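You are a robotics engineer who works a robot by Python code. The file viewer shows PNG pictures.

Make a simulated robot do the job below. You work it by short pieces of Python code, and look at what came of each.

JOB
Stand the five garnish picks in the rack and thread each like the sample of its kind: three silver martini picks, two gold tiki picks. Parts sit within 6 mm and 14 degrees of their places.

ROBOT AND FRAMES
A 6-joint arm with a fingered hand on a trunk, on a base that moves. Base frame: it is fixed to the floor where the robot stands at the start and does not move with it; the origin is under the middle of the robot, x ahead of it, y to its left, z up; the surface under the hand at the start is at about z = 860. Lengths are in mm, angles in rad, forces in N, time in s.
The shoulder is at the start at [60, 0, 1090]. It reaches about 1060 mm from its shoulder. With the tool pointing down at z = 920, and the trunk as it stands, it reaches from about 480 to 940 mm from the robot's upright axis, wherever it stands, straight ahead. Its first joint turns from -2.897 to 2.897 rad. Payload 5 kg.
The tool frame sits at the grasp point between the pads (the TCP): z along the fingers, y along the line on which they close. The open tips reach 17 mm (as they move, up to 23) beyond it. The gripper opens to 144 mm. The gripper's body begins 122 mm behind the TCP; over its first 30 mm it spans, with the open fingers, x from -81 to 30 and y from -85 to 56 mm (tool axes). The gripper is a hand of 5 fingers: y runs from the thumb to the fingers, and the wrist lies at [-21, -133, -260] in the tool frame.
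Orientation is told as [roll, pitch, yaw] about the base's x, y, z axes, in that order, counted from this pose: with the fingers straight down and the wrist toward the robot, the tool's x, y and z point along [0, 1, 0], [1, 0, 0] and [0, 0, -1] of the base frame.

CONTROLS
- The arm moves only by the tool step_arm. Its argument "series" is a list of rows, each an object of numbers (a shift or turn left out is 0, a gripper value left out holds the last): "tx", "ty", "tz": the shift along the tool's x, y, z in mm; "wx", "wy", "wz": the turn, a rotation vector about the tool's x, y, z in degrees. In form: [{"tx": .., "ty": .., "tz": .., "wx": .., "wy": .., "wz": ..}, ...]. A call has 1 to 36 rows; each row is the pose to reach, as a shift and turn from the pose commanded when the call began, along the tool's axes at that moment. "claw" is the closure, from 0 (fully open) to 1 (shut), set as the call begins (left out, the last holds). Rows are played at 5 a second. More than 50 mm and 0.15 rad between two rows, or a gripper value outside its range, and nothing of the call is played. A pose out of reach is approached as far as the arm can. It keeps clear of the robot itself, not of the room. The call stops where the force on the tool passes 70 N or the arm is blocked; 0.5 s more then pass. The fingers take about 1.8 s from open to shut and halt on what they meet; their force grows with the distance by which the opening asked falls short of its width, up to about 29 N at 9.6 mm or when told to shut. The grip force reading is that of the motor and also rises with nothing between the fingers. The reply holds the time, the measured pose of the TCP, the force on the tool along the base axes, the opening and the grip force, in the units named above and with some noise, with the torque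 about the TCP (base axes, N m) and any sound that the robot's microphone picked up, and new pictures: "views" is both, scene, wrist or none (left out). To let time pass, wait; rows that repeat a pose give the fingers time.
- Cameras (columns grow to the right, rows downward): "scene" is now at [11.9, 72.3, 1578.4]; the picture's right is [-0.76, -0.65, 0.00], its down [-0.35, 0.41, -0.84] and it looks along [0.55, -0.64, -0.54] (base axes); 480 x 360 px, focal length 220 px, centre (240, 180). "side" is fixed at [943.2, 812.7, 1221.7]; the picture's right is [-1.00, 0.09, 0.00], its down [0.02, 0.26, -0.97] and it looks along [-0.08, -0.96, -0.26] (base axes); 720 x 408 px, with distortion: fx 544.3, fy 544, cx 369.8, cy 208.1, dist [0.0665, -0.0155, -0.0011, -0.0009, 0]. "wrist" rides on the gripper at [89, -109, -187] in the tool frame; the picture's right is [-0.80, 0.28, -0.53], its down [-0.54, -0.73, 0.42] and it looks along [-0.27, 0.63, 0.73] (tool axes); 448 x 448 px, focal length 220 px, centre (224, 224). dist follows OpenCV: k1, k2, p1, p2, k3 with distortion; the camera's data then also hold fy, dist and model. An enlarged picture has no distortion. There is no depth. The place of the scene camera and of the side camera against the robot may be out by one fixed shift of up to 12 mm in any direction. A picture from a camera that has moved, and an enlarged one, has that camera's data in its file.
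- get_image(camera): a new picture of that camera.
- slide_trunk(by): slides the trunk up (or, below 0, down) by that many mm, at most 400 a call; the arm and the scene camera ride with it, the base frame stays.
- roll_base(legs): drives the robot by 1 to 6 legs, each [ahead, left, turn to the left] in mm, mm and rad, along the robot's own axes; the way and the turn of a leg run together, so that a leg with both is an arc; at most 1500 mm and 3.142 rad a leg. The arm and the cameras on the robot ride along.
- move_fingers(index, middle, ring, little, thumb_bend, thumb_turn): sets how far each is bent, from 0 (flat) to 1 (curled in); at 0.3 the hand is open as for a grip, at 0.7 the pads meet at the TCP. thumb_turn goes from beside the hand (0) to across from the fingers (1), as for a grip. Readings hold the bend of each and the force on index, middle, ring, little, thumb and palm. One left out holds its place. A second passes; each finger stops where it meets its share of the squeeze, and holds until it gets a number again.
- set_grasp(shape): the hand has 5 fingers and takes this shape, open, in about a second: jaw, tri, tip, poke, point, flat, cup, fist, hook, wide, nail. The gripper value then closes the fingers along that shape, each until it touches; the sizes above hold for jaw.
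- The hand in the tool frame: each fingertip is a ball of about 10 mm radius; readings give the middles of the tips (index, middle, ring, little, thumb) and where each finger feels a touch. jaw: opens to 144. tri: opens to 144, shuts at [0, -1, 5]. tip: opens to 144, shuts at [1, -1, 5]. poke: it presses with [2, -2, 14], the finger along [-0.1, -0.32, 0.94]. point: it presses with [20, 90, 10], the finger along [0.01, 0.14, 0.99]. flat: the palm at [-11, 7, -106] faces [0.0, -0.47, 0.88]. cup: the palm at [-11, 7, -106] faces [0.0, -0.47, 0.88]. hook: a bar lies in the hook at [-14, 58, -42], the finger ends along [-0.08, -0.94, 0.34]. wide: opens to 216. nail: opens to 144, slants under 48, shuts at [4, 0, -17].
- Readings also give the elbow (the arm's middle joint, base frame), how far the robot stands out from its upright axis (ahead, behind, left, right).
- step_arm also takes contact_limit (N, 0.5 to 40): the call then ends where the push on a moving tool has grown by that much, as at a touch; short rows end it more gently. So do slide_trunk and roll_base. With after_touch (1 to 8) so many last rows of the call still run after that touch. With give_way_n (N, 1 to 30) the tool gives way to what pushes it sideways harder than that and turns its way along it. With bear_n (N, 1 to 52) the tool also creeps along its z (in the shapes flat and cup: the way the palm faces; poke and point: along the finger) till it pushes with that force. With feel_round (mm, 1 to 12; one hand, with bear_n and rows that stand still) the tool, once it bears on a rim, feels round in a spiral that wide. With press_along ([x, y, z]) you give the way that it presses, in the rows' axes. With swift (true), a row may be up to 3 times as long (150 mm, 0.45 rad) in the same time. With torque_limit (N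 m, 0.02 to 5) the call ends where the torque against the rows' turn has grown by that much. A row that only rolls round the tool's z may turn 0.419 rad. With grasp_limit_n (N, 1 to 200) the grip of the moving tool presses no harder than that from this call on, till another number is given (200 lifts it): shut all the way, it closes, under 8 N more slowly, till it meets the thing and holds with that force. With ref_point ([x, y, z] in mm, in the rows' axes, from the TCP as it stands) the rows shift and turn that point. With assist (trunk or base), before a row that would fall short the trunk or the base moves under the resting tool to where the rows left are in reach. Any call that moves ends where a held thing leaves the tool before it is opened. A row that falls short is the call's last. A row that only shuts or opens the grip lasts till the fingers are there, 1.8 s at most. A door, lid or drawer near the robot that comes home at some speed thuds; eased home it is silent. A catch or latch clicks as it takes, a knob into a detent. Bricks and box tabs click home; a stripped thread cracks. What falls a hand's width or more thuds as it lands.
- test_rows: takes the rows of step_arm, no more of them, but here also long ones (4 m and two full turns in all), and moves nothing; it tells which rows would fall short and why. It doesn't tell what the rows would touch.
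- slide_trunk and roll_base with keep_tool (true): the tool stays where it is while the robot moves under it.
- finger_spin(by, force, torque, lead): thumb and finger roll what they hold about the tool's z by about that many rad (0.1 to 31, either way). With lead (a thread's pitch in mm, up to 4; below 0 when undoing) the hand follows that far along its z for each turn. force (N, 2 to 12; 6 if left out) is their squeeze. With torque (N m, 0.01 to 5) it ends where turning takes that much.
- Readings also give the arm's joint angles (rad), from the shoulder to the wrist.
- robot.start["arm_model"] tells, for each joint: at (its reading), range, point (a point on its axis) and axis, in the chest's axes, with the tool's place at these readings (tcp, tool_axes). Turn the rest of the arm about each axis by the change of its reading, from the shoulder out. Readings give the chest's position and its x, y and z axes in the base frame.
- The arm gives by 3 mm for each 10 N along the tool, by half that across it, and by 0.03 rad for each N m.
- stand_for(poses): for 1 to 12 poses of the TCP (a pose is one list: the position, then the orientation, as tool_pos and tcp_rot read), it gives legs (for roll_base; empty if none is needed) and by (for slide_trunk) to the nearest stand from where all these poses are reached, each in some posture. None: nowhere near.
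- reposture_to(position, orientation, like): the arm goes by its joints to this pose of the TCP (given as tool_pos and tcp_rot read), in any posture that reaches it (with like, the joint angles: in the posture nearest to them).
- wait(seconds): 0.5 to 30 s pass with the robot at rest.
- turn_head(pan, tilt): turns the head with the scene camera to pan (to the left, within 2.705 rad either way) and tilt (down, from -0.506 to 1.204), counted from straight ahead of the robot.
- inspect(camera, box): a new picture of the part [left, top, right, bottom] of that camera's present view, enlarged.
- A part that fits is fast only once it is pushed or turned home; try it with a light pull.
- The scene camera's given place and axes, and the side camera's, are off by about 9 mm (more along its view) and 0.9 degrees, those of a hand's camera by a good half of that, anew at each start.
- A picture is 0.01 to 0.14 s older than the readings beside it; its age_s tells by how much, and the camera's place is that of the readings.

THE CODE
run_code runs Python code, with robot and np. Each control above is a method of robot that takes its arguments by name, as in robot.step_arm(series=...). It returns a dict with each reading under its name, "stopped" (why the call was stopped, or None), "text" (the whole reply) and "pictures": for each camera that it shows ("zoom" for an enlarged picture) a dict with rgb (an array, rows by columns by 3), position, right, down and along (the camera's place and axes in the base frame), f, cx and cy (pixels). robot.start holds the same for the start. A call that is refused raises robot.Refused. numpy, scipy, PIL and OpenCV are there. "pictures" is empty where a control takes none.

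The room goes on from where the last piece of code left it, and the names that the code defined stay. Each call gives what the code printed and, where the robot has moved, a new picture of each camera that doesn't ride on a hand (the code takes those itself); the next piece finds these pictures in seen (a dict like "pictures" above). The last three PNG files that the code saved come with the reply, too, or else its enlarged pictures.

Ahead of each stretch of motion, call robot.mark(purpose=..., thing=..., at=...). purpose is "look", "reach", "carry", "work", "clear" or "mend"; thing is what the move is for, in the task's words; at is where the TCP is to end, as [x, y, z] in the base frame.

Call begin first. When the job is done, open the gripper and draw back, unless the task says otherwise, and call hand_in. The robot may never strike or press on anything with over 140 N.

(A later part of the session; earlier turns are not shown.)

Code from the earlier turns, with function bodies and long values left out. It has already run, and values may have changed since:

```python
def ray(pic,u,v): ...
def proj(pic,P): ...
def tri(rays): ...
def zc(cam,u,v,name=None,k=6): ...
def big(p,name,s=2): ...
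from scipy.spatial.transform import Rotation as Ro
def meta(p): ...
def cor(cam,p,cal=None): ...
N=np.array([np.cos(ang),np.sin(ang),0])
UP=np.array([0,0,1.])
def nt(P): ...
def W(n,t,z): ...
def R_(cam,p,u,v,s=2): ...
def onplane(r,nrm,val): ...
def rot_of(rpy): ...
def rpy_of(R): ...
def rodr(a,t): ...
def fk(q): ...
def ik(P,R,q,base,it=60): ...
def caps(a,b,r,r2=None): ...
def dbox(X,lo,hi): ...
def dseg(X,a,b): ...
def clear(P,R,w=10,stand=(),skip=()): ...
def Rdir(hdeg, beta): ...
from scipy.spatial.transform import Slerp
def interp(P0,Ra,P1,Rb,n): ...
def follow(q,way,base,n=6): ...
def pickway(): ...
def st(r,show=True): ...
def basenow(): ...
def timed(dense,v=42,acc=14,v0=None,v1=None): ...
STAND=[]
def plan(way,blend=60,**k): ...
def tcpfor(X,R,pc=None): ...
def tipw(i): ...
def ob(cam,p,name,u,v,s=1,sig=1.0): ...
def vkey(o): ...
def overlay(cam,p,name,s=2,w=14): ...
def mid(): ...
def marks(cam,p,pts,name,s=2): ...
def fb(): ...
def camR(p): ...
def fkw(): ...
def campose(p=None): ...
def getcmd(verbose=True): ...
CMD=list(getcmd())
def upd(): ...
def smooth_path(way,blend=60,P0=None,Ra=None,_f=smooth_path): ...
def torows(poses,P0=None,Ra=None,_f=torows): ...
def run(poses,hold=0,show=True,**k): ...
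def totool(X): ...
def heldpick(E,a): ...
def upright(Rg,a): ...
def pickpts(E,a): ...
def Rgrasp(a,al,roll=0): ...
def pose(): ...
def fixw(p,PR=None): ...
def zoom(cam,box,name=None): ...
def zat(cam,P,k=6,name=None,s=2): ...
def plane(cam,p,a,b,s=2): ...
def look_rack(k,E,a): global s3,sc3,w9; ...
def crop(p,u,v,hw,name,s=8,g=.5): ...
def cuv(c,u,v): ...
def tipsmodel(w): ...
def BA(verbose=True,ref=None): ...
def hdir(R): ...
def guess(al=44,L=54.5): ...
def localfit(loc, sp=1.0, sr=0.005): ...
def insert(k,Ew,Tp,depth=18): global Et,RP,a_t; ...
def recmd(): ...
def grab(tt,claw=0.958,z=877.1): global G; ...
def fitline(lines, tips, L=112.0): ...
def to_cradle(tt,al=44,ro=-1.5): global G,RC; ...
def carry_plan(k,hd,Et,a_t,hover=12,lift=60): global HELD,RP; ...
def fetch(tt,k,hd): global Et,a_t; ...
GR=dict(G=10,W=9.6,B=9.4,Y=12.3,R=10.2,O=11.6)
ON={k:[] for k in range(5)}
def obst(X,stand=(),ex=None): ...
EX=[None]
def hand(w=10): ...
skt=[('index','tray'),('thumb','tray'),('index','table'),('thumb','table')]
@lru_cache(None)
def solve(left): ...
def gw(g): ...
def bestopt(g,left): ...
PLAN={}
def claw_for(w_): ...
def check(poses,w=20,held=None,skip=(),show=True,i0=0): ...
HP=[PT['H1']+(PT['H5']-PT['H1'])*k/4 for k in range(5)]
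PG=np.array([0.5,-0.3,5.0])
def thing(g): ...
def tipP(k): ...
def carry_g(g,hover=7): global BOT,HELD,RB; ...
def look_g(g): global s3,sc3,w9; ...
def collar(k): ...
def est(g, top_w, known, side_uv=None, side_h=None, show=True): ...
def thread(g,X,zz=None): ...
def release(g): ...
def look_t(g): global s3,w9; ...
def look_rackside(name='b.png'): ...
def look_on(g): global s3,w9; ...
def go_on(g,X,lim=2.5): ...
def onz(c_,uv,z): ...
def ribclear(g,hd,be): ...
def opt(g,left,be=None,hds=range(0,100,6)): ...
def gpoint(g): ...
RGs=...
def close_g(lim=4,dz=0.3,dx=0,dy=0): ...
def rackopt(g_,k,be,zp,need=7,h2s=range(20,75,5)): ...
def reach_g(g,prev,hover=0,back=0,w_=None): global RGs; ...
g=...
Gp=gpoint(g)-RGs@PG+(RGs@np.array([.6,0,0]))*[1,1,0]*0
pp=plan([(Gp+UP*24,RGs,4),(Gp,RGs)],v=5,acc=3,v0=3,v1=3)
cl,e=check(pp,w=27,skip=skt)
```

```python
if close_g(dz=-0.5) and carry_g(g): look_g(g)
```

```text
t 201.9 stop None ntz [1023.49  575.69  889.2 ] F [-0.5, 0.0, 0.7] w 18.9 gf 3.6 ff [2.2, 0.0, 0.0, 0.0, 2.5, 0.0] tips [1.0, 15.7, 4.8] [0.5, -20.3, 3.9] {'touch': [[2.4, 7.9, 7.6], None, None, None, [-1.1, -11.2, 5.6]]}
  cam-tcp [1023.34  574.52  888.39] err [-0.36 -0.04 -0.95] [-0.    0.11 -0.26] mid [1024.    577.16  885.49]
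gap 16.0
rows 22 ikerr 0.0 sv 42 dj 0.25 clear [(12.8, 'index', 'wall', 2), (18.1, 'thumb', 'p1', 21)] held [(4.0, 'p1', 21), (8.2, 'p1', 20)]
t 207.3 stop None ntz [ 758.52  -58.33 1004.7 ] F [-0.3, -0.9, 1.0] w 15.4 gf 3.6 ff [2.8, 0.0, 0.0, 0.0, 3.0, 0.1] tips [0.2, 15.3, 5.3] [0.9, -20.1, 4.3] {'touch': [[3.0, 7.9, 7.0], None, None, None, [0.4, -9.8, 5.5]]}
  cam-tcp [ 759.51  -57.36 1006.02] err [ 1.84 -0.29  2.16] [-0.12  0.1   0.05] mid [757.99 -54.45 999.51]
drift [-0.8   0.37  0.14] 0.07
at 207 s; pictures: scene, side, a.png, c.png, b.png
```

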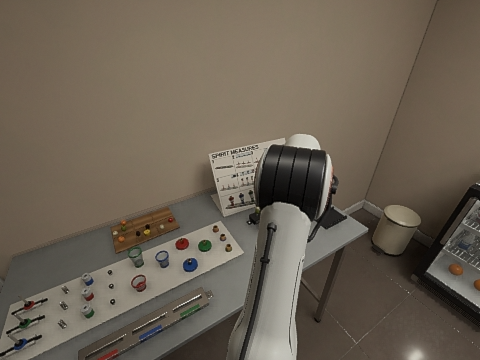

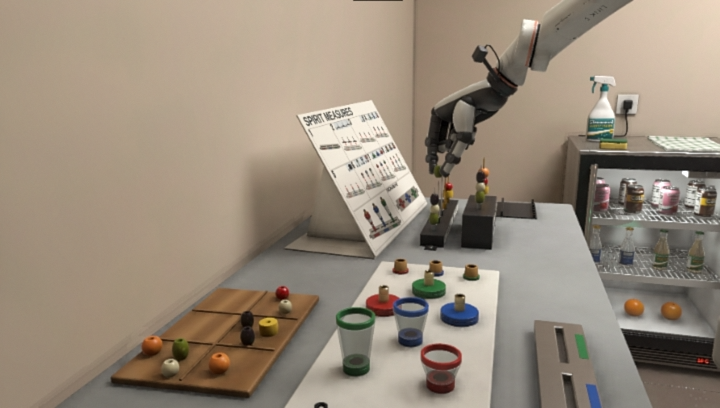

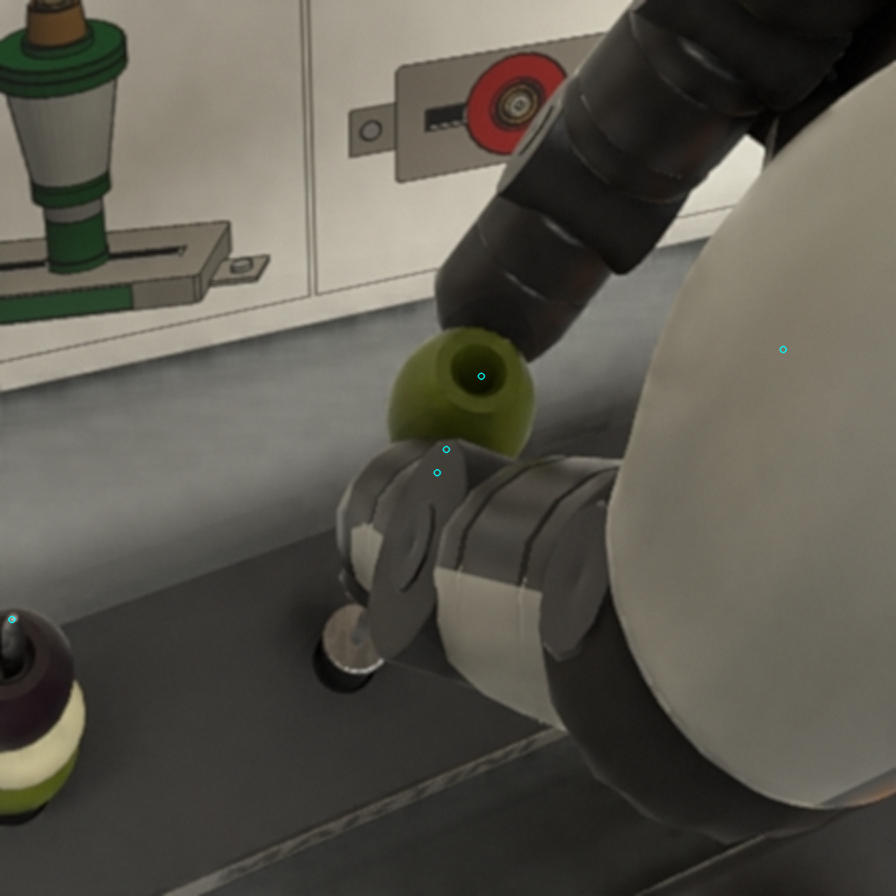

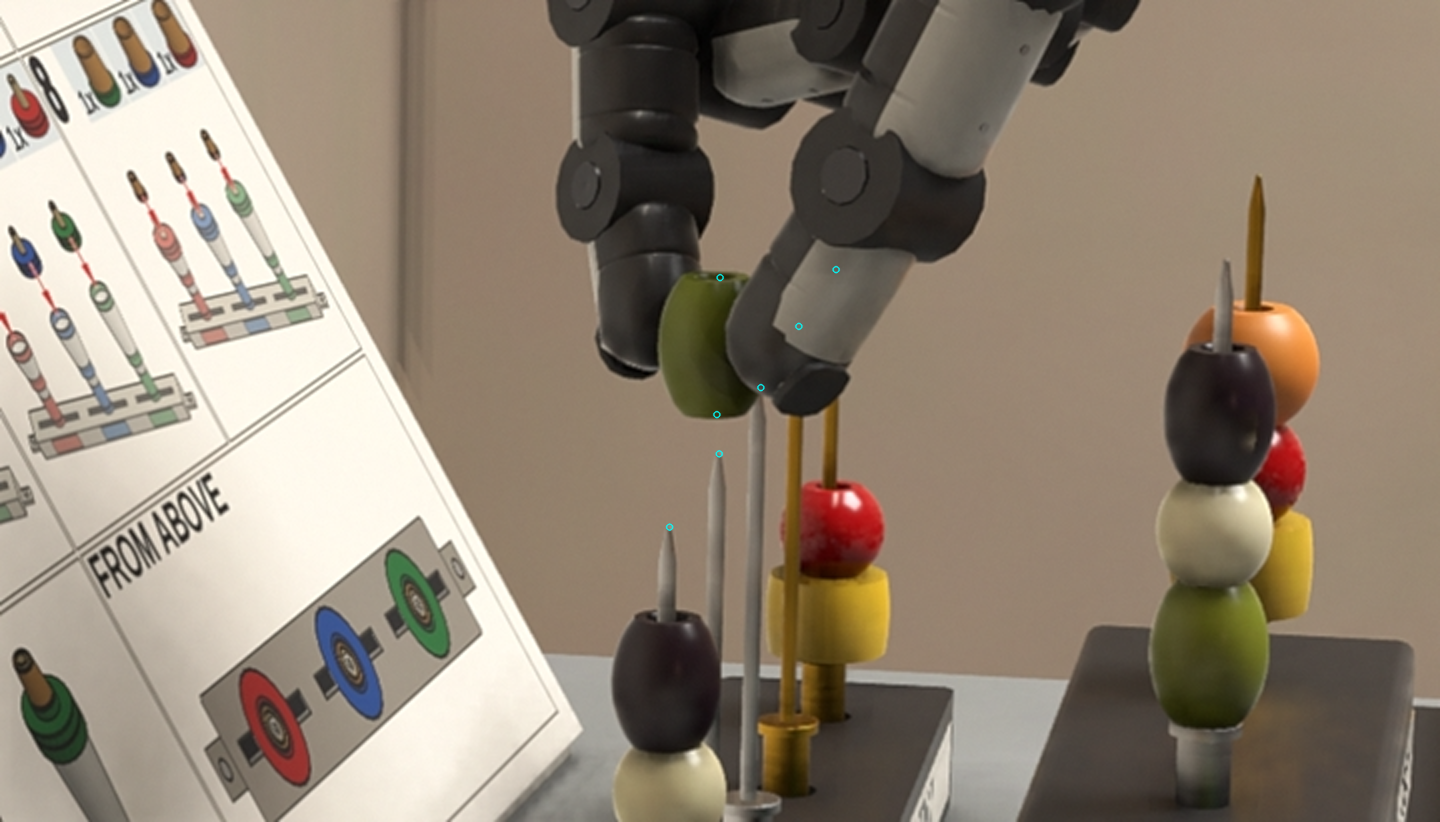

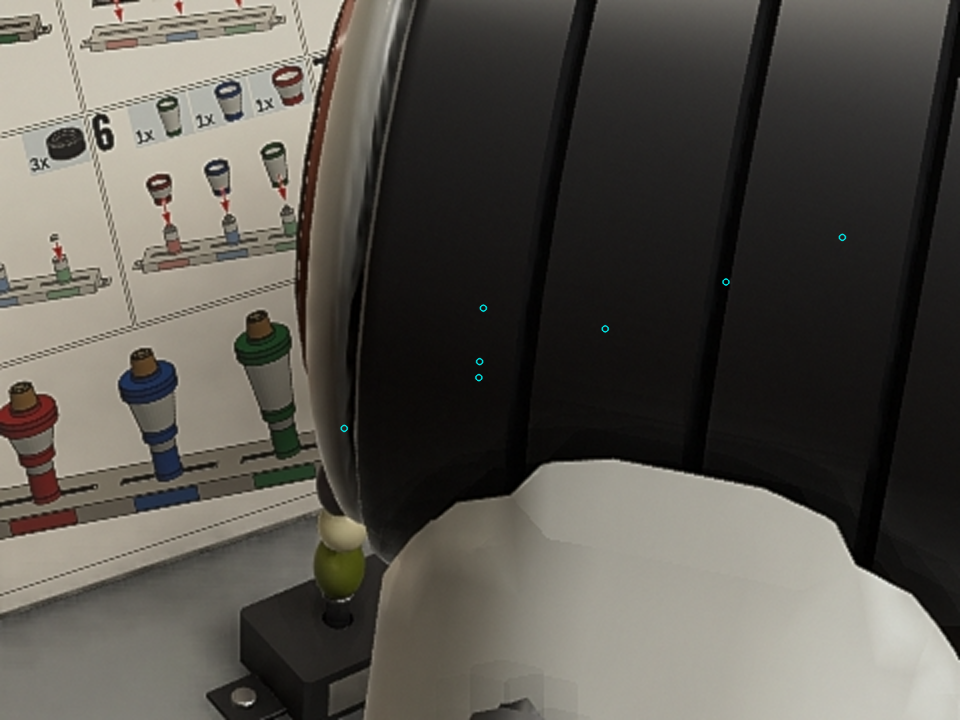

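```python
X=est(g,(478,370),[(collar(1),(355,638)),(tipP(0),(15,617))],(717,276))
r=go_on(g,X)
```

```text
hand [-0.21  0.23  0.14] seat [0.6  0.45 0.01] bottom-tip [1.11 0.09 7.24] res [ 0.1  0.3  0.7 -0.3 -0.8  0.1 -0.2 -0.2]
t 210.0 stop None ntz [758.25 -55.78 954.7 ] F [-0.1, 0.1, -0.5] w 16.8 gf 3.8 ff [3.5, 0.0, 0.0, 0.0, 3.5, 0.0] tips [1.5, 15.0, 5.0] [0.5, -20.2, 4.3] {'touch': [[2.0, 8.7, 6.4], None, None, None, [-1.7, -10.4, 4.5]]}
  cam-tcp [757.99 -56.61 954.83] err [0.73 0.88 0.23] [ 0.24 -0.23  0.06] mid [757.69 -54.43 950.57]
at 210 s; pictures: scene, side, c.png, a.png
```

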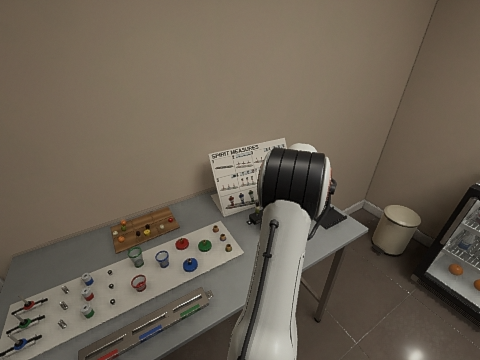

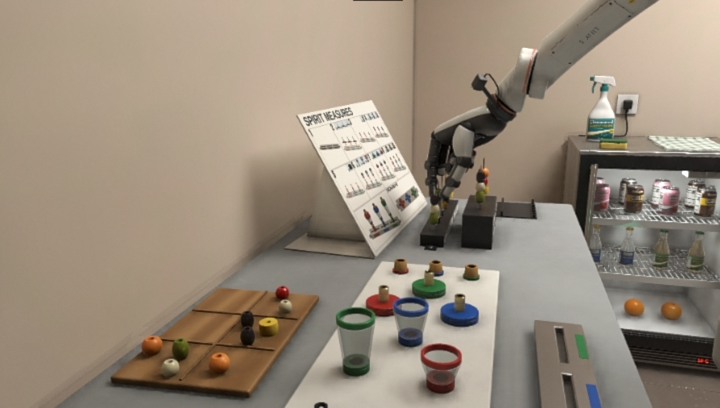

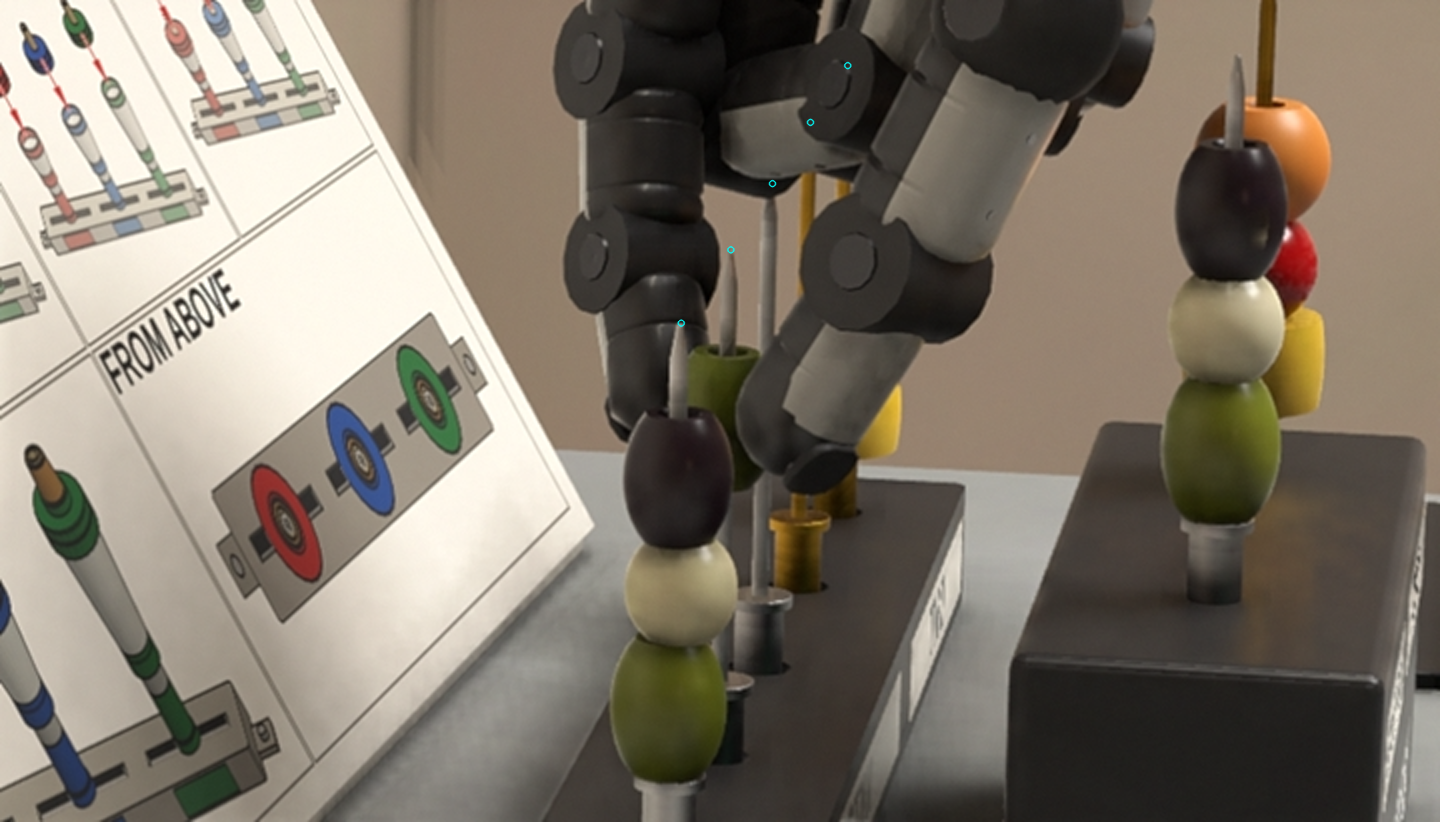

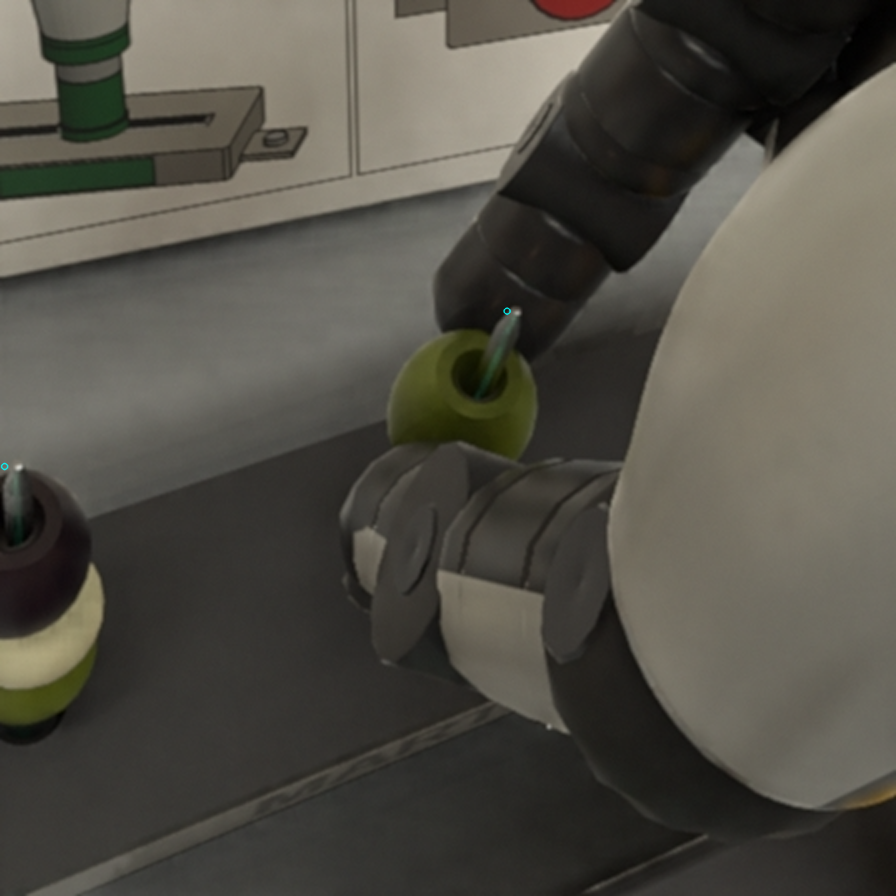

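```python
if release(g):
    prev,g=g,'O1'
    if reach_g(g,prev): look_rackside(); look_t(g)
```

```text
t 211.5 stop None ntz [758.18 -55.91 955.1 ] F [-0.1, -0.8, -0.3] w 27.4 gf 0.1 ff [0.0, 0.1, 0.1, 0.1, 0.1, 0.1] tips [0.5, 22.7, 6.0] [-0.4, -26.2, 4.6] {}
  cam-tcp [757.9  -56.78 955.19] err [0.64 0.71 0.59] [ 0.2  -0.22  0.06] mid [758.13 -55.72 949.61]
rows 23 ikerr 0.0 sv 46 dj 0.37 clear [(14.2, 'curl', 'p2', 0), (15.4, 'thumb', 'G2', 22)] held [(99,)]
leaves at z 1029.0 1028.0 23.8
t 217.2 stop None ntz [1030.29  538.09  887.6 ] F [0.8, 0.0, 0.5] w 28.7 gf 0.0 ff [0.0, 0.1, 0.0, 0.0, 0.2, 0.0] tips [1.3, 23.8, 6.4] [-0.3, -26.0, 3.9] {}
  cam-tcp [1030.47  536.78  889.45] err [ 0.33 -1.35  0.55] [-0.13 -0.15  0.01] mid [1032.17  538.79  884.11]
drift [ 0.37 -0.07  0.15] 0.07
at 217 s; pictures: scene, side, b.png, a.png, c.png
```

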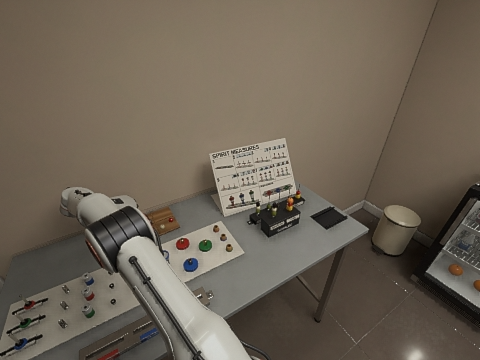

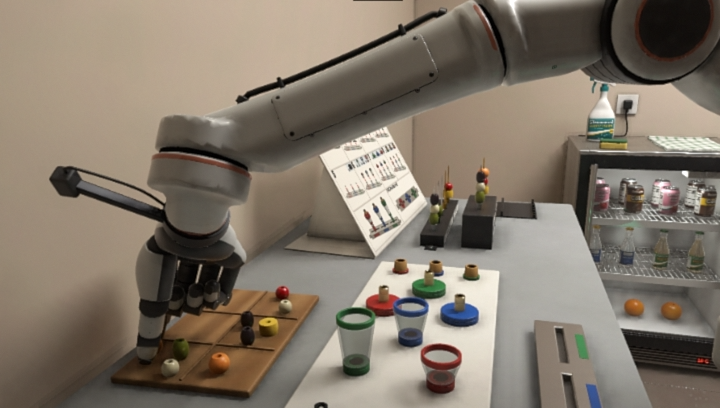

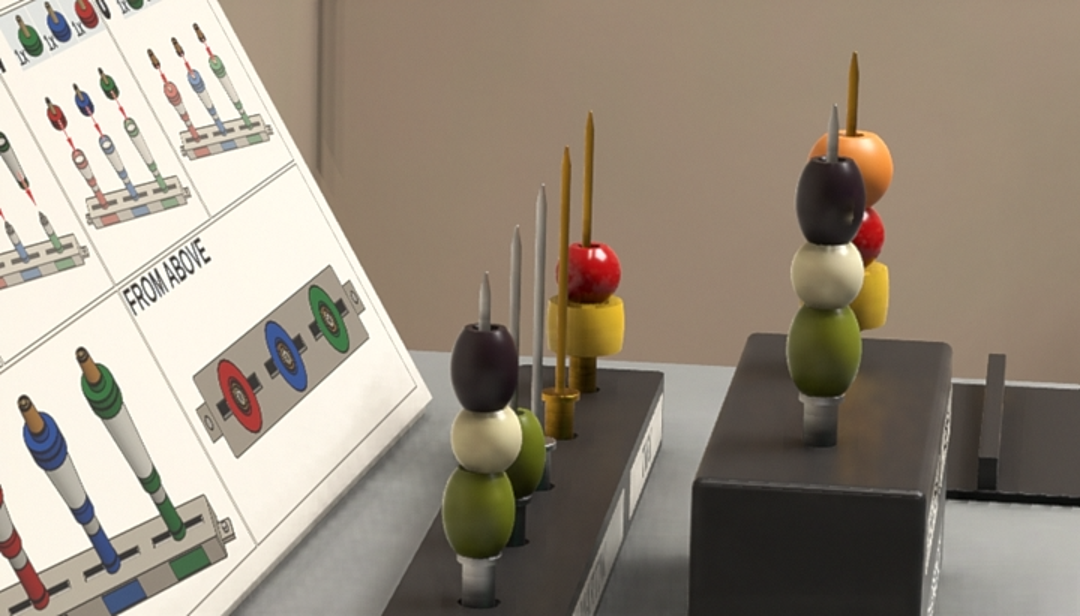

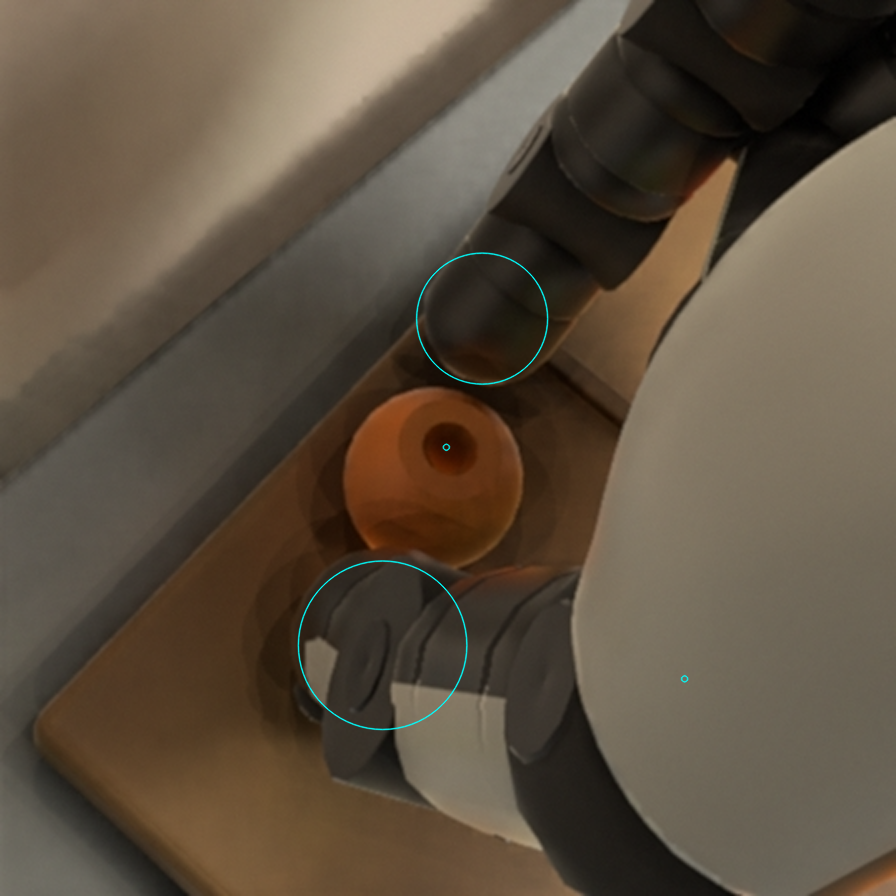

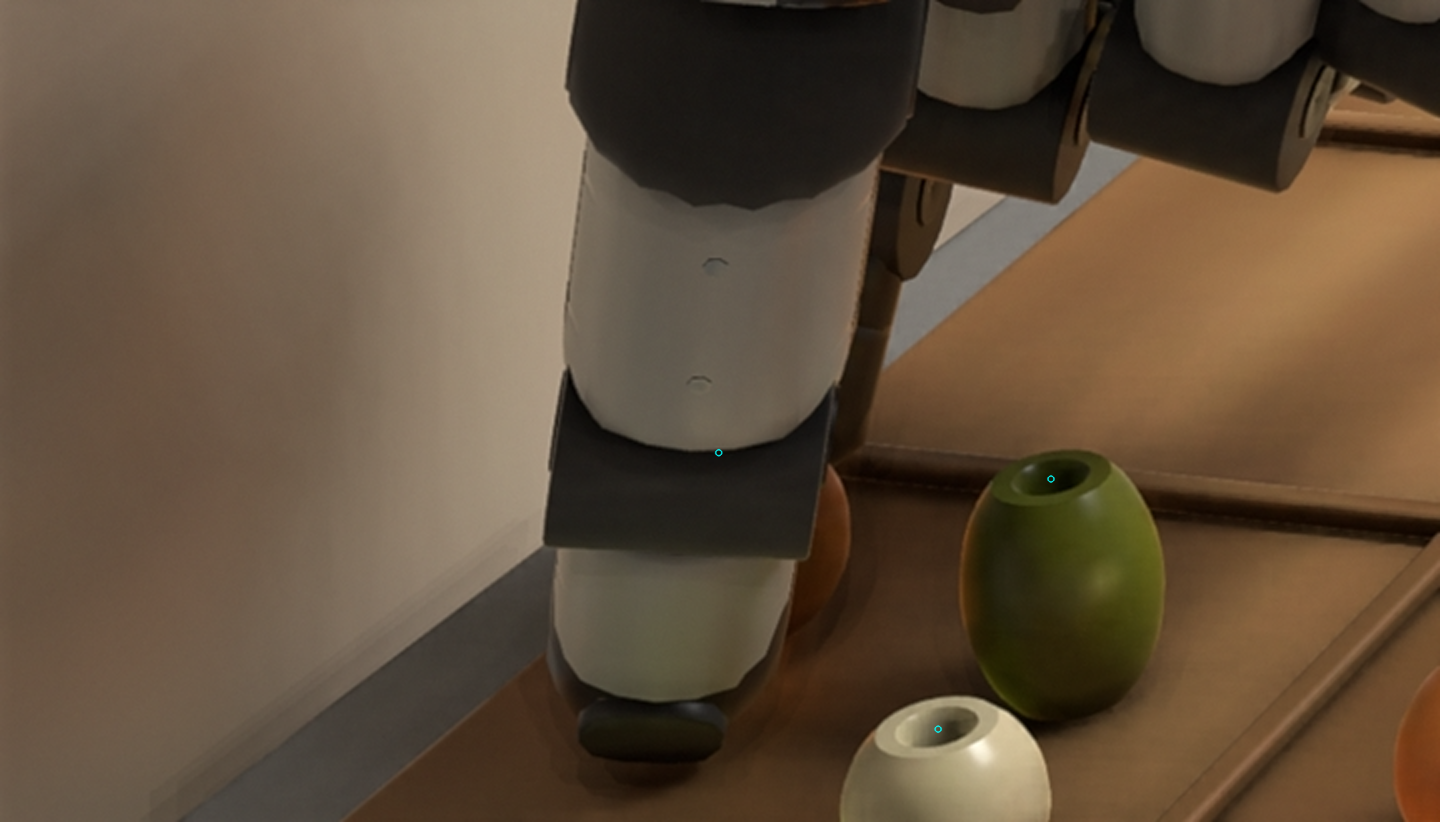

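```python
if close_g(dz=0,dx=-.4) and carry_g(g): look_g(g)
```

```text
t 218.3 stop None ntz [1030.26  538.19  887.5 ] F [-0.1, 0.3, 0.5] w 17.9 gf 4.0 ff [3.7, 0.0, 0.1, 0.0, 3.9, 0.0] tips [1.0, 18.6, 6.2] [0.0, -20.6, 4.0] {'touch': [[2.3, 10.5, 8.3], None, None, None, [-1.9, -11.8, 6.7]]}
  cam-tcp [1030.43  536.88  889.41] err [ 0.91 -1.16  0.62] [-0.18 -0.15 -0.03] mid [1031.45  538.84  884.05]
gap 19.3
rows 25 ikerr 0.0 sv 52 dj 0.22 clear [(19.1, 'thumb', 'p4', 24), (20.9, 'index', 'p4', 23)] held [(4.2, 'p4', 24), (8.5, 'p4', 23)]
t 224.5 stop None ntz [ 757.24 -235.1  1002.5 ] F [-0.1, 0.0, -0.3] w 16.1 gf 3.7 ff [3.6, 0.1, 0.0, 0.0, 3.7, 0.0] tips [1.0, 18.6, 6.2] [-0.1, -19.9, 5.0] {'touch': [[2.2, 11.9, 7.8], None, None, None, [-1.1, -11.0, 6.3]]}
  cam-tcp [ 758.53 -235.78 1003.37] err [ 1.3   0.2  -0.16] [-0.21  0.01  0.24] mid [ 759.29 -235.16  998.33]
drift [ 0.3  -0.18  0.22] 0.07
at 224 s; pictures: scene, side, a.png, c.png, b.png
```

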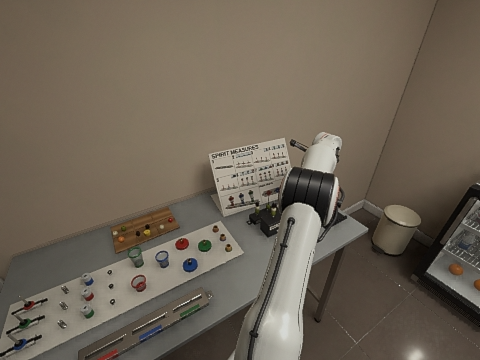

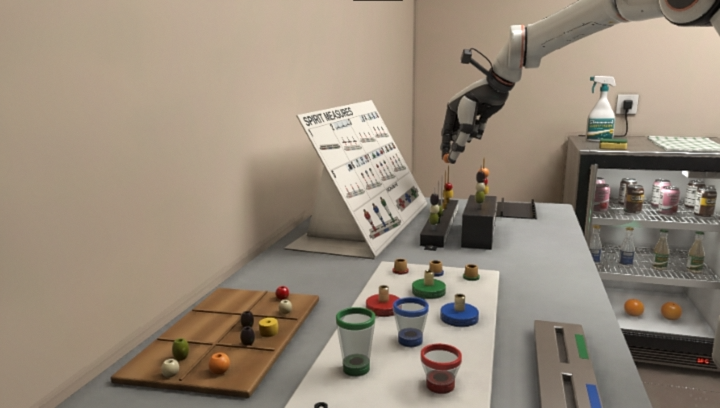

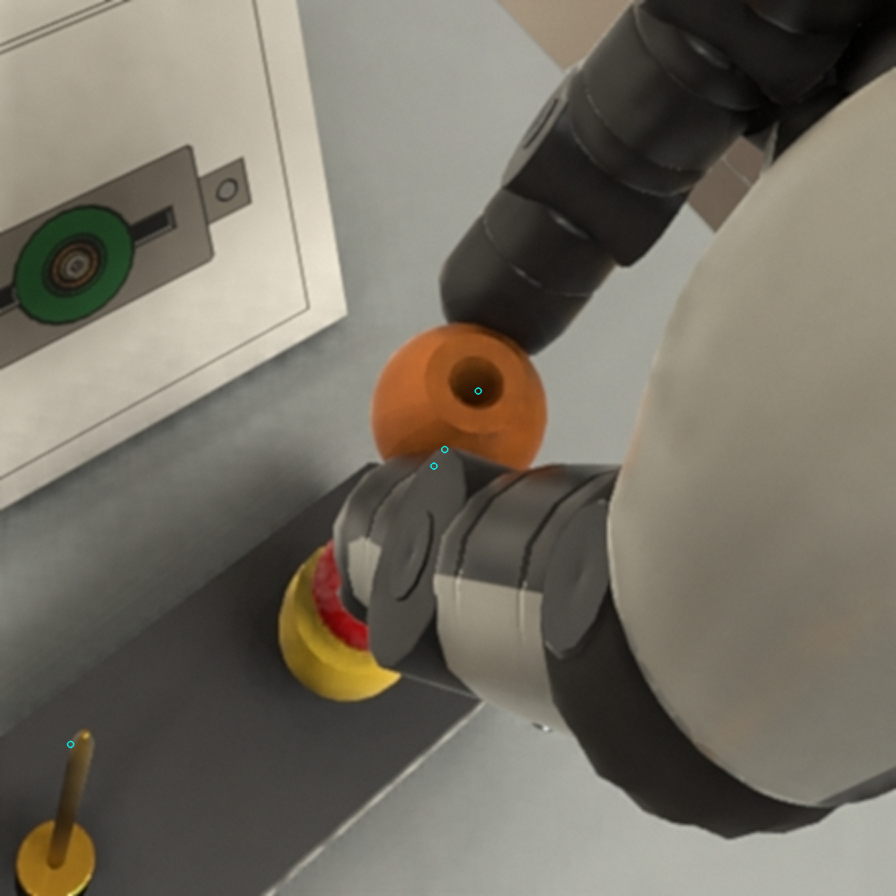

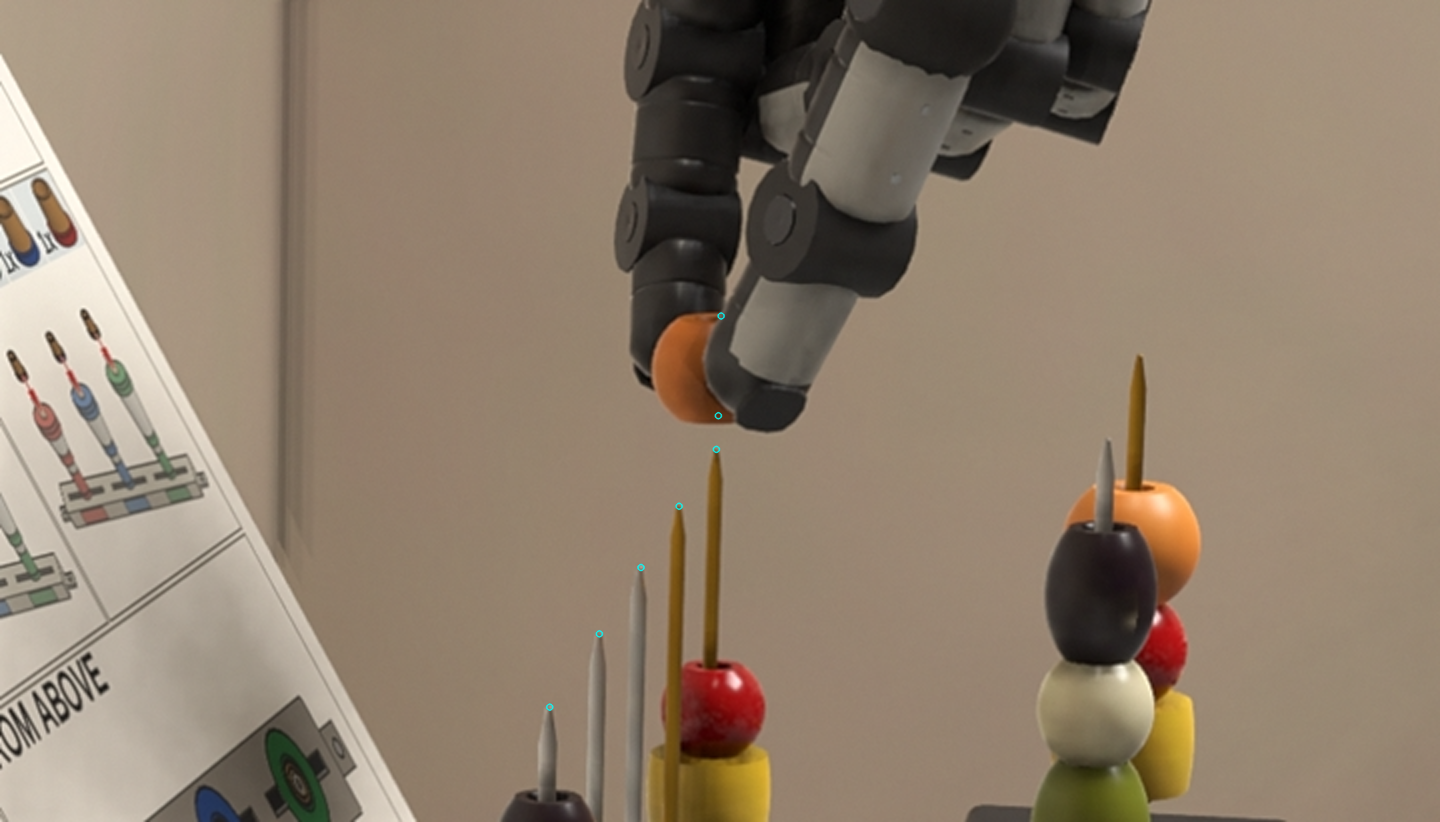

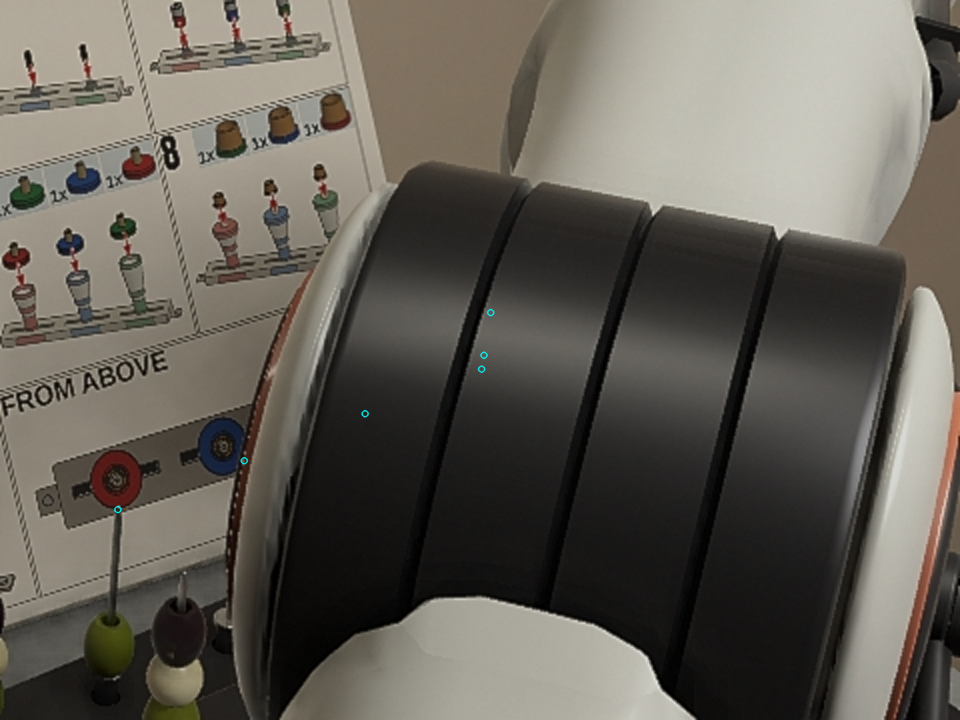

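```python
X=est(g,(476,382),[(collar(3),(56,860)),(tipP(3),(85,734))],(712,318))
r=go_on(g,X)
```

```text
hand [ 0.34  1.66 -0.62] seat [ 0.73  0.86 -0.06] bottom-tip [1.14 1.39 6.49] res [-0.2  0.   0.5  0.  -0.6  0.5  0.5 -0. ]
t 227.3 stop None ntz [ 756.46 -237.08  954.5 ] F [-0.9, 0.3, 0.3] w 16.1 gf 4.6 ff [3.6, 0.0, 0.1, 0.0, 3.8, 0.0] tips [1.0, 18.6, 6.2] [-0.1, -19.9, 5.0] {'touch': [[1.6, 11.3, 8.3], None, None, None, [-0.5, -11.1, 6.4]]}
  cam-tcp [ 756.76 -238.04  955.98] err [ 0.95 -0.8   1.75] [-0.1   0.07  0.09] mid [ 757.88 -236.42  949.03]
at 227 s; pictures: scene, side, c.png, a.png
```

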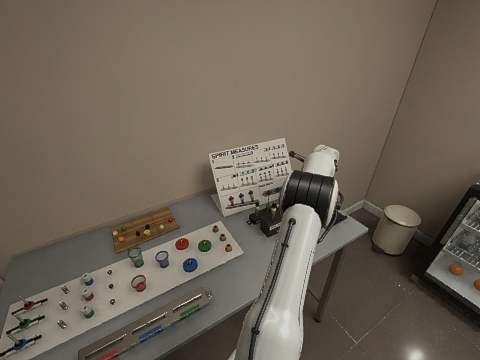

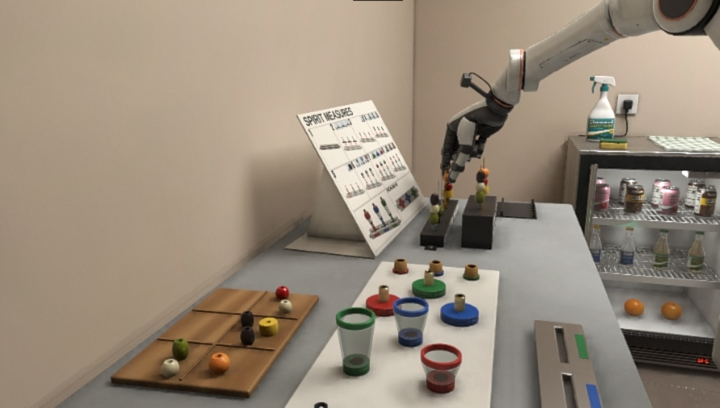

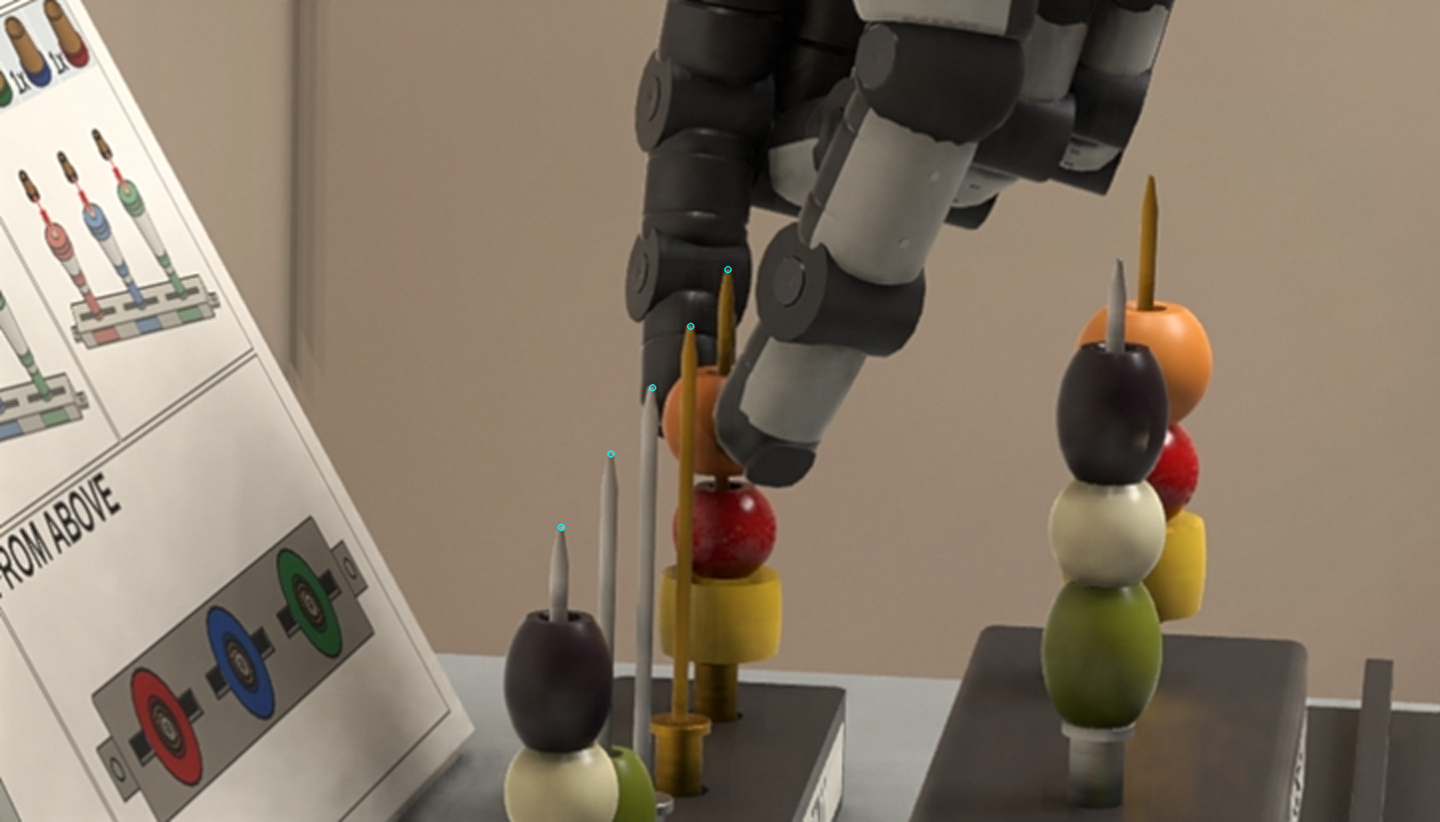

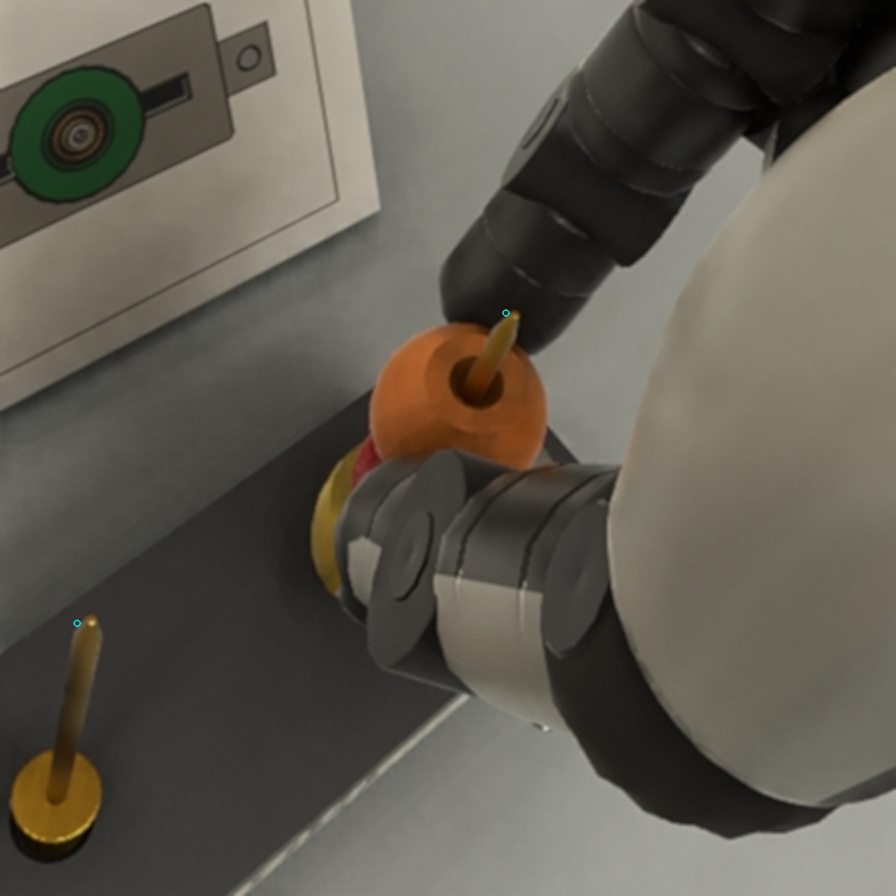

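```python
if release(g):
    prev,g=g,'W3'
    if reach_g(g,prev,w_=28.5): look_rackside(); look_t(g)
```

```text
t 229.0 stop None ntz [ 756.34 -237.34  954.4 ] F [0.5, -0.5, -0.5] w 27.7 gf 0.0 ff [0.1, 0.1, 0.0, 0.0, 0.0, 0.0] tips [0.8, 25.4, 4.8] [0.1, -26.0, 4.8] {}
  cam-tcp [ 756.66 -238.3   955.89] err [ 0.84 -1.06  1.66] [-0.1   0.07  0.08] mid [ 757.98 -237.13  949.81]
rows 23 ikerr 0.0 sv 36 dj 0.17 clear [(22.0, 'index', 'R2', 22), (22.5, 'index', 'R2', 21)] held [(99,)]
leaves at z 1030.0 1029.0 24.1
t 234.7 stop None ntz [919.26 397.08 886.8 ] F [-0.4, 0.6, 0.7] w 24.7 gf 0.1 ff [0.0, 0.0, 0.1, 0.0, 1.1, 0.0] tips [1.3, 23.8, 6.3] [1.2, -24.2, 5.1] {'touch': [None, None, None, None, [-6.7, -26.1, 16.9]]}
  cam-tcp [918.31 397.17 888.38] err [0.87 1.02 0.74] [ 0.22 -0.18  0.06] mid [918.74 398.22 882.21]
drift [0.36 0.19 0.1 ] 0.13
at 235 s; pictures: scene, side, b.png, a.png, c.png
```

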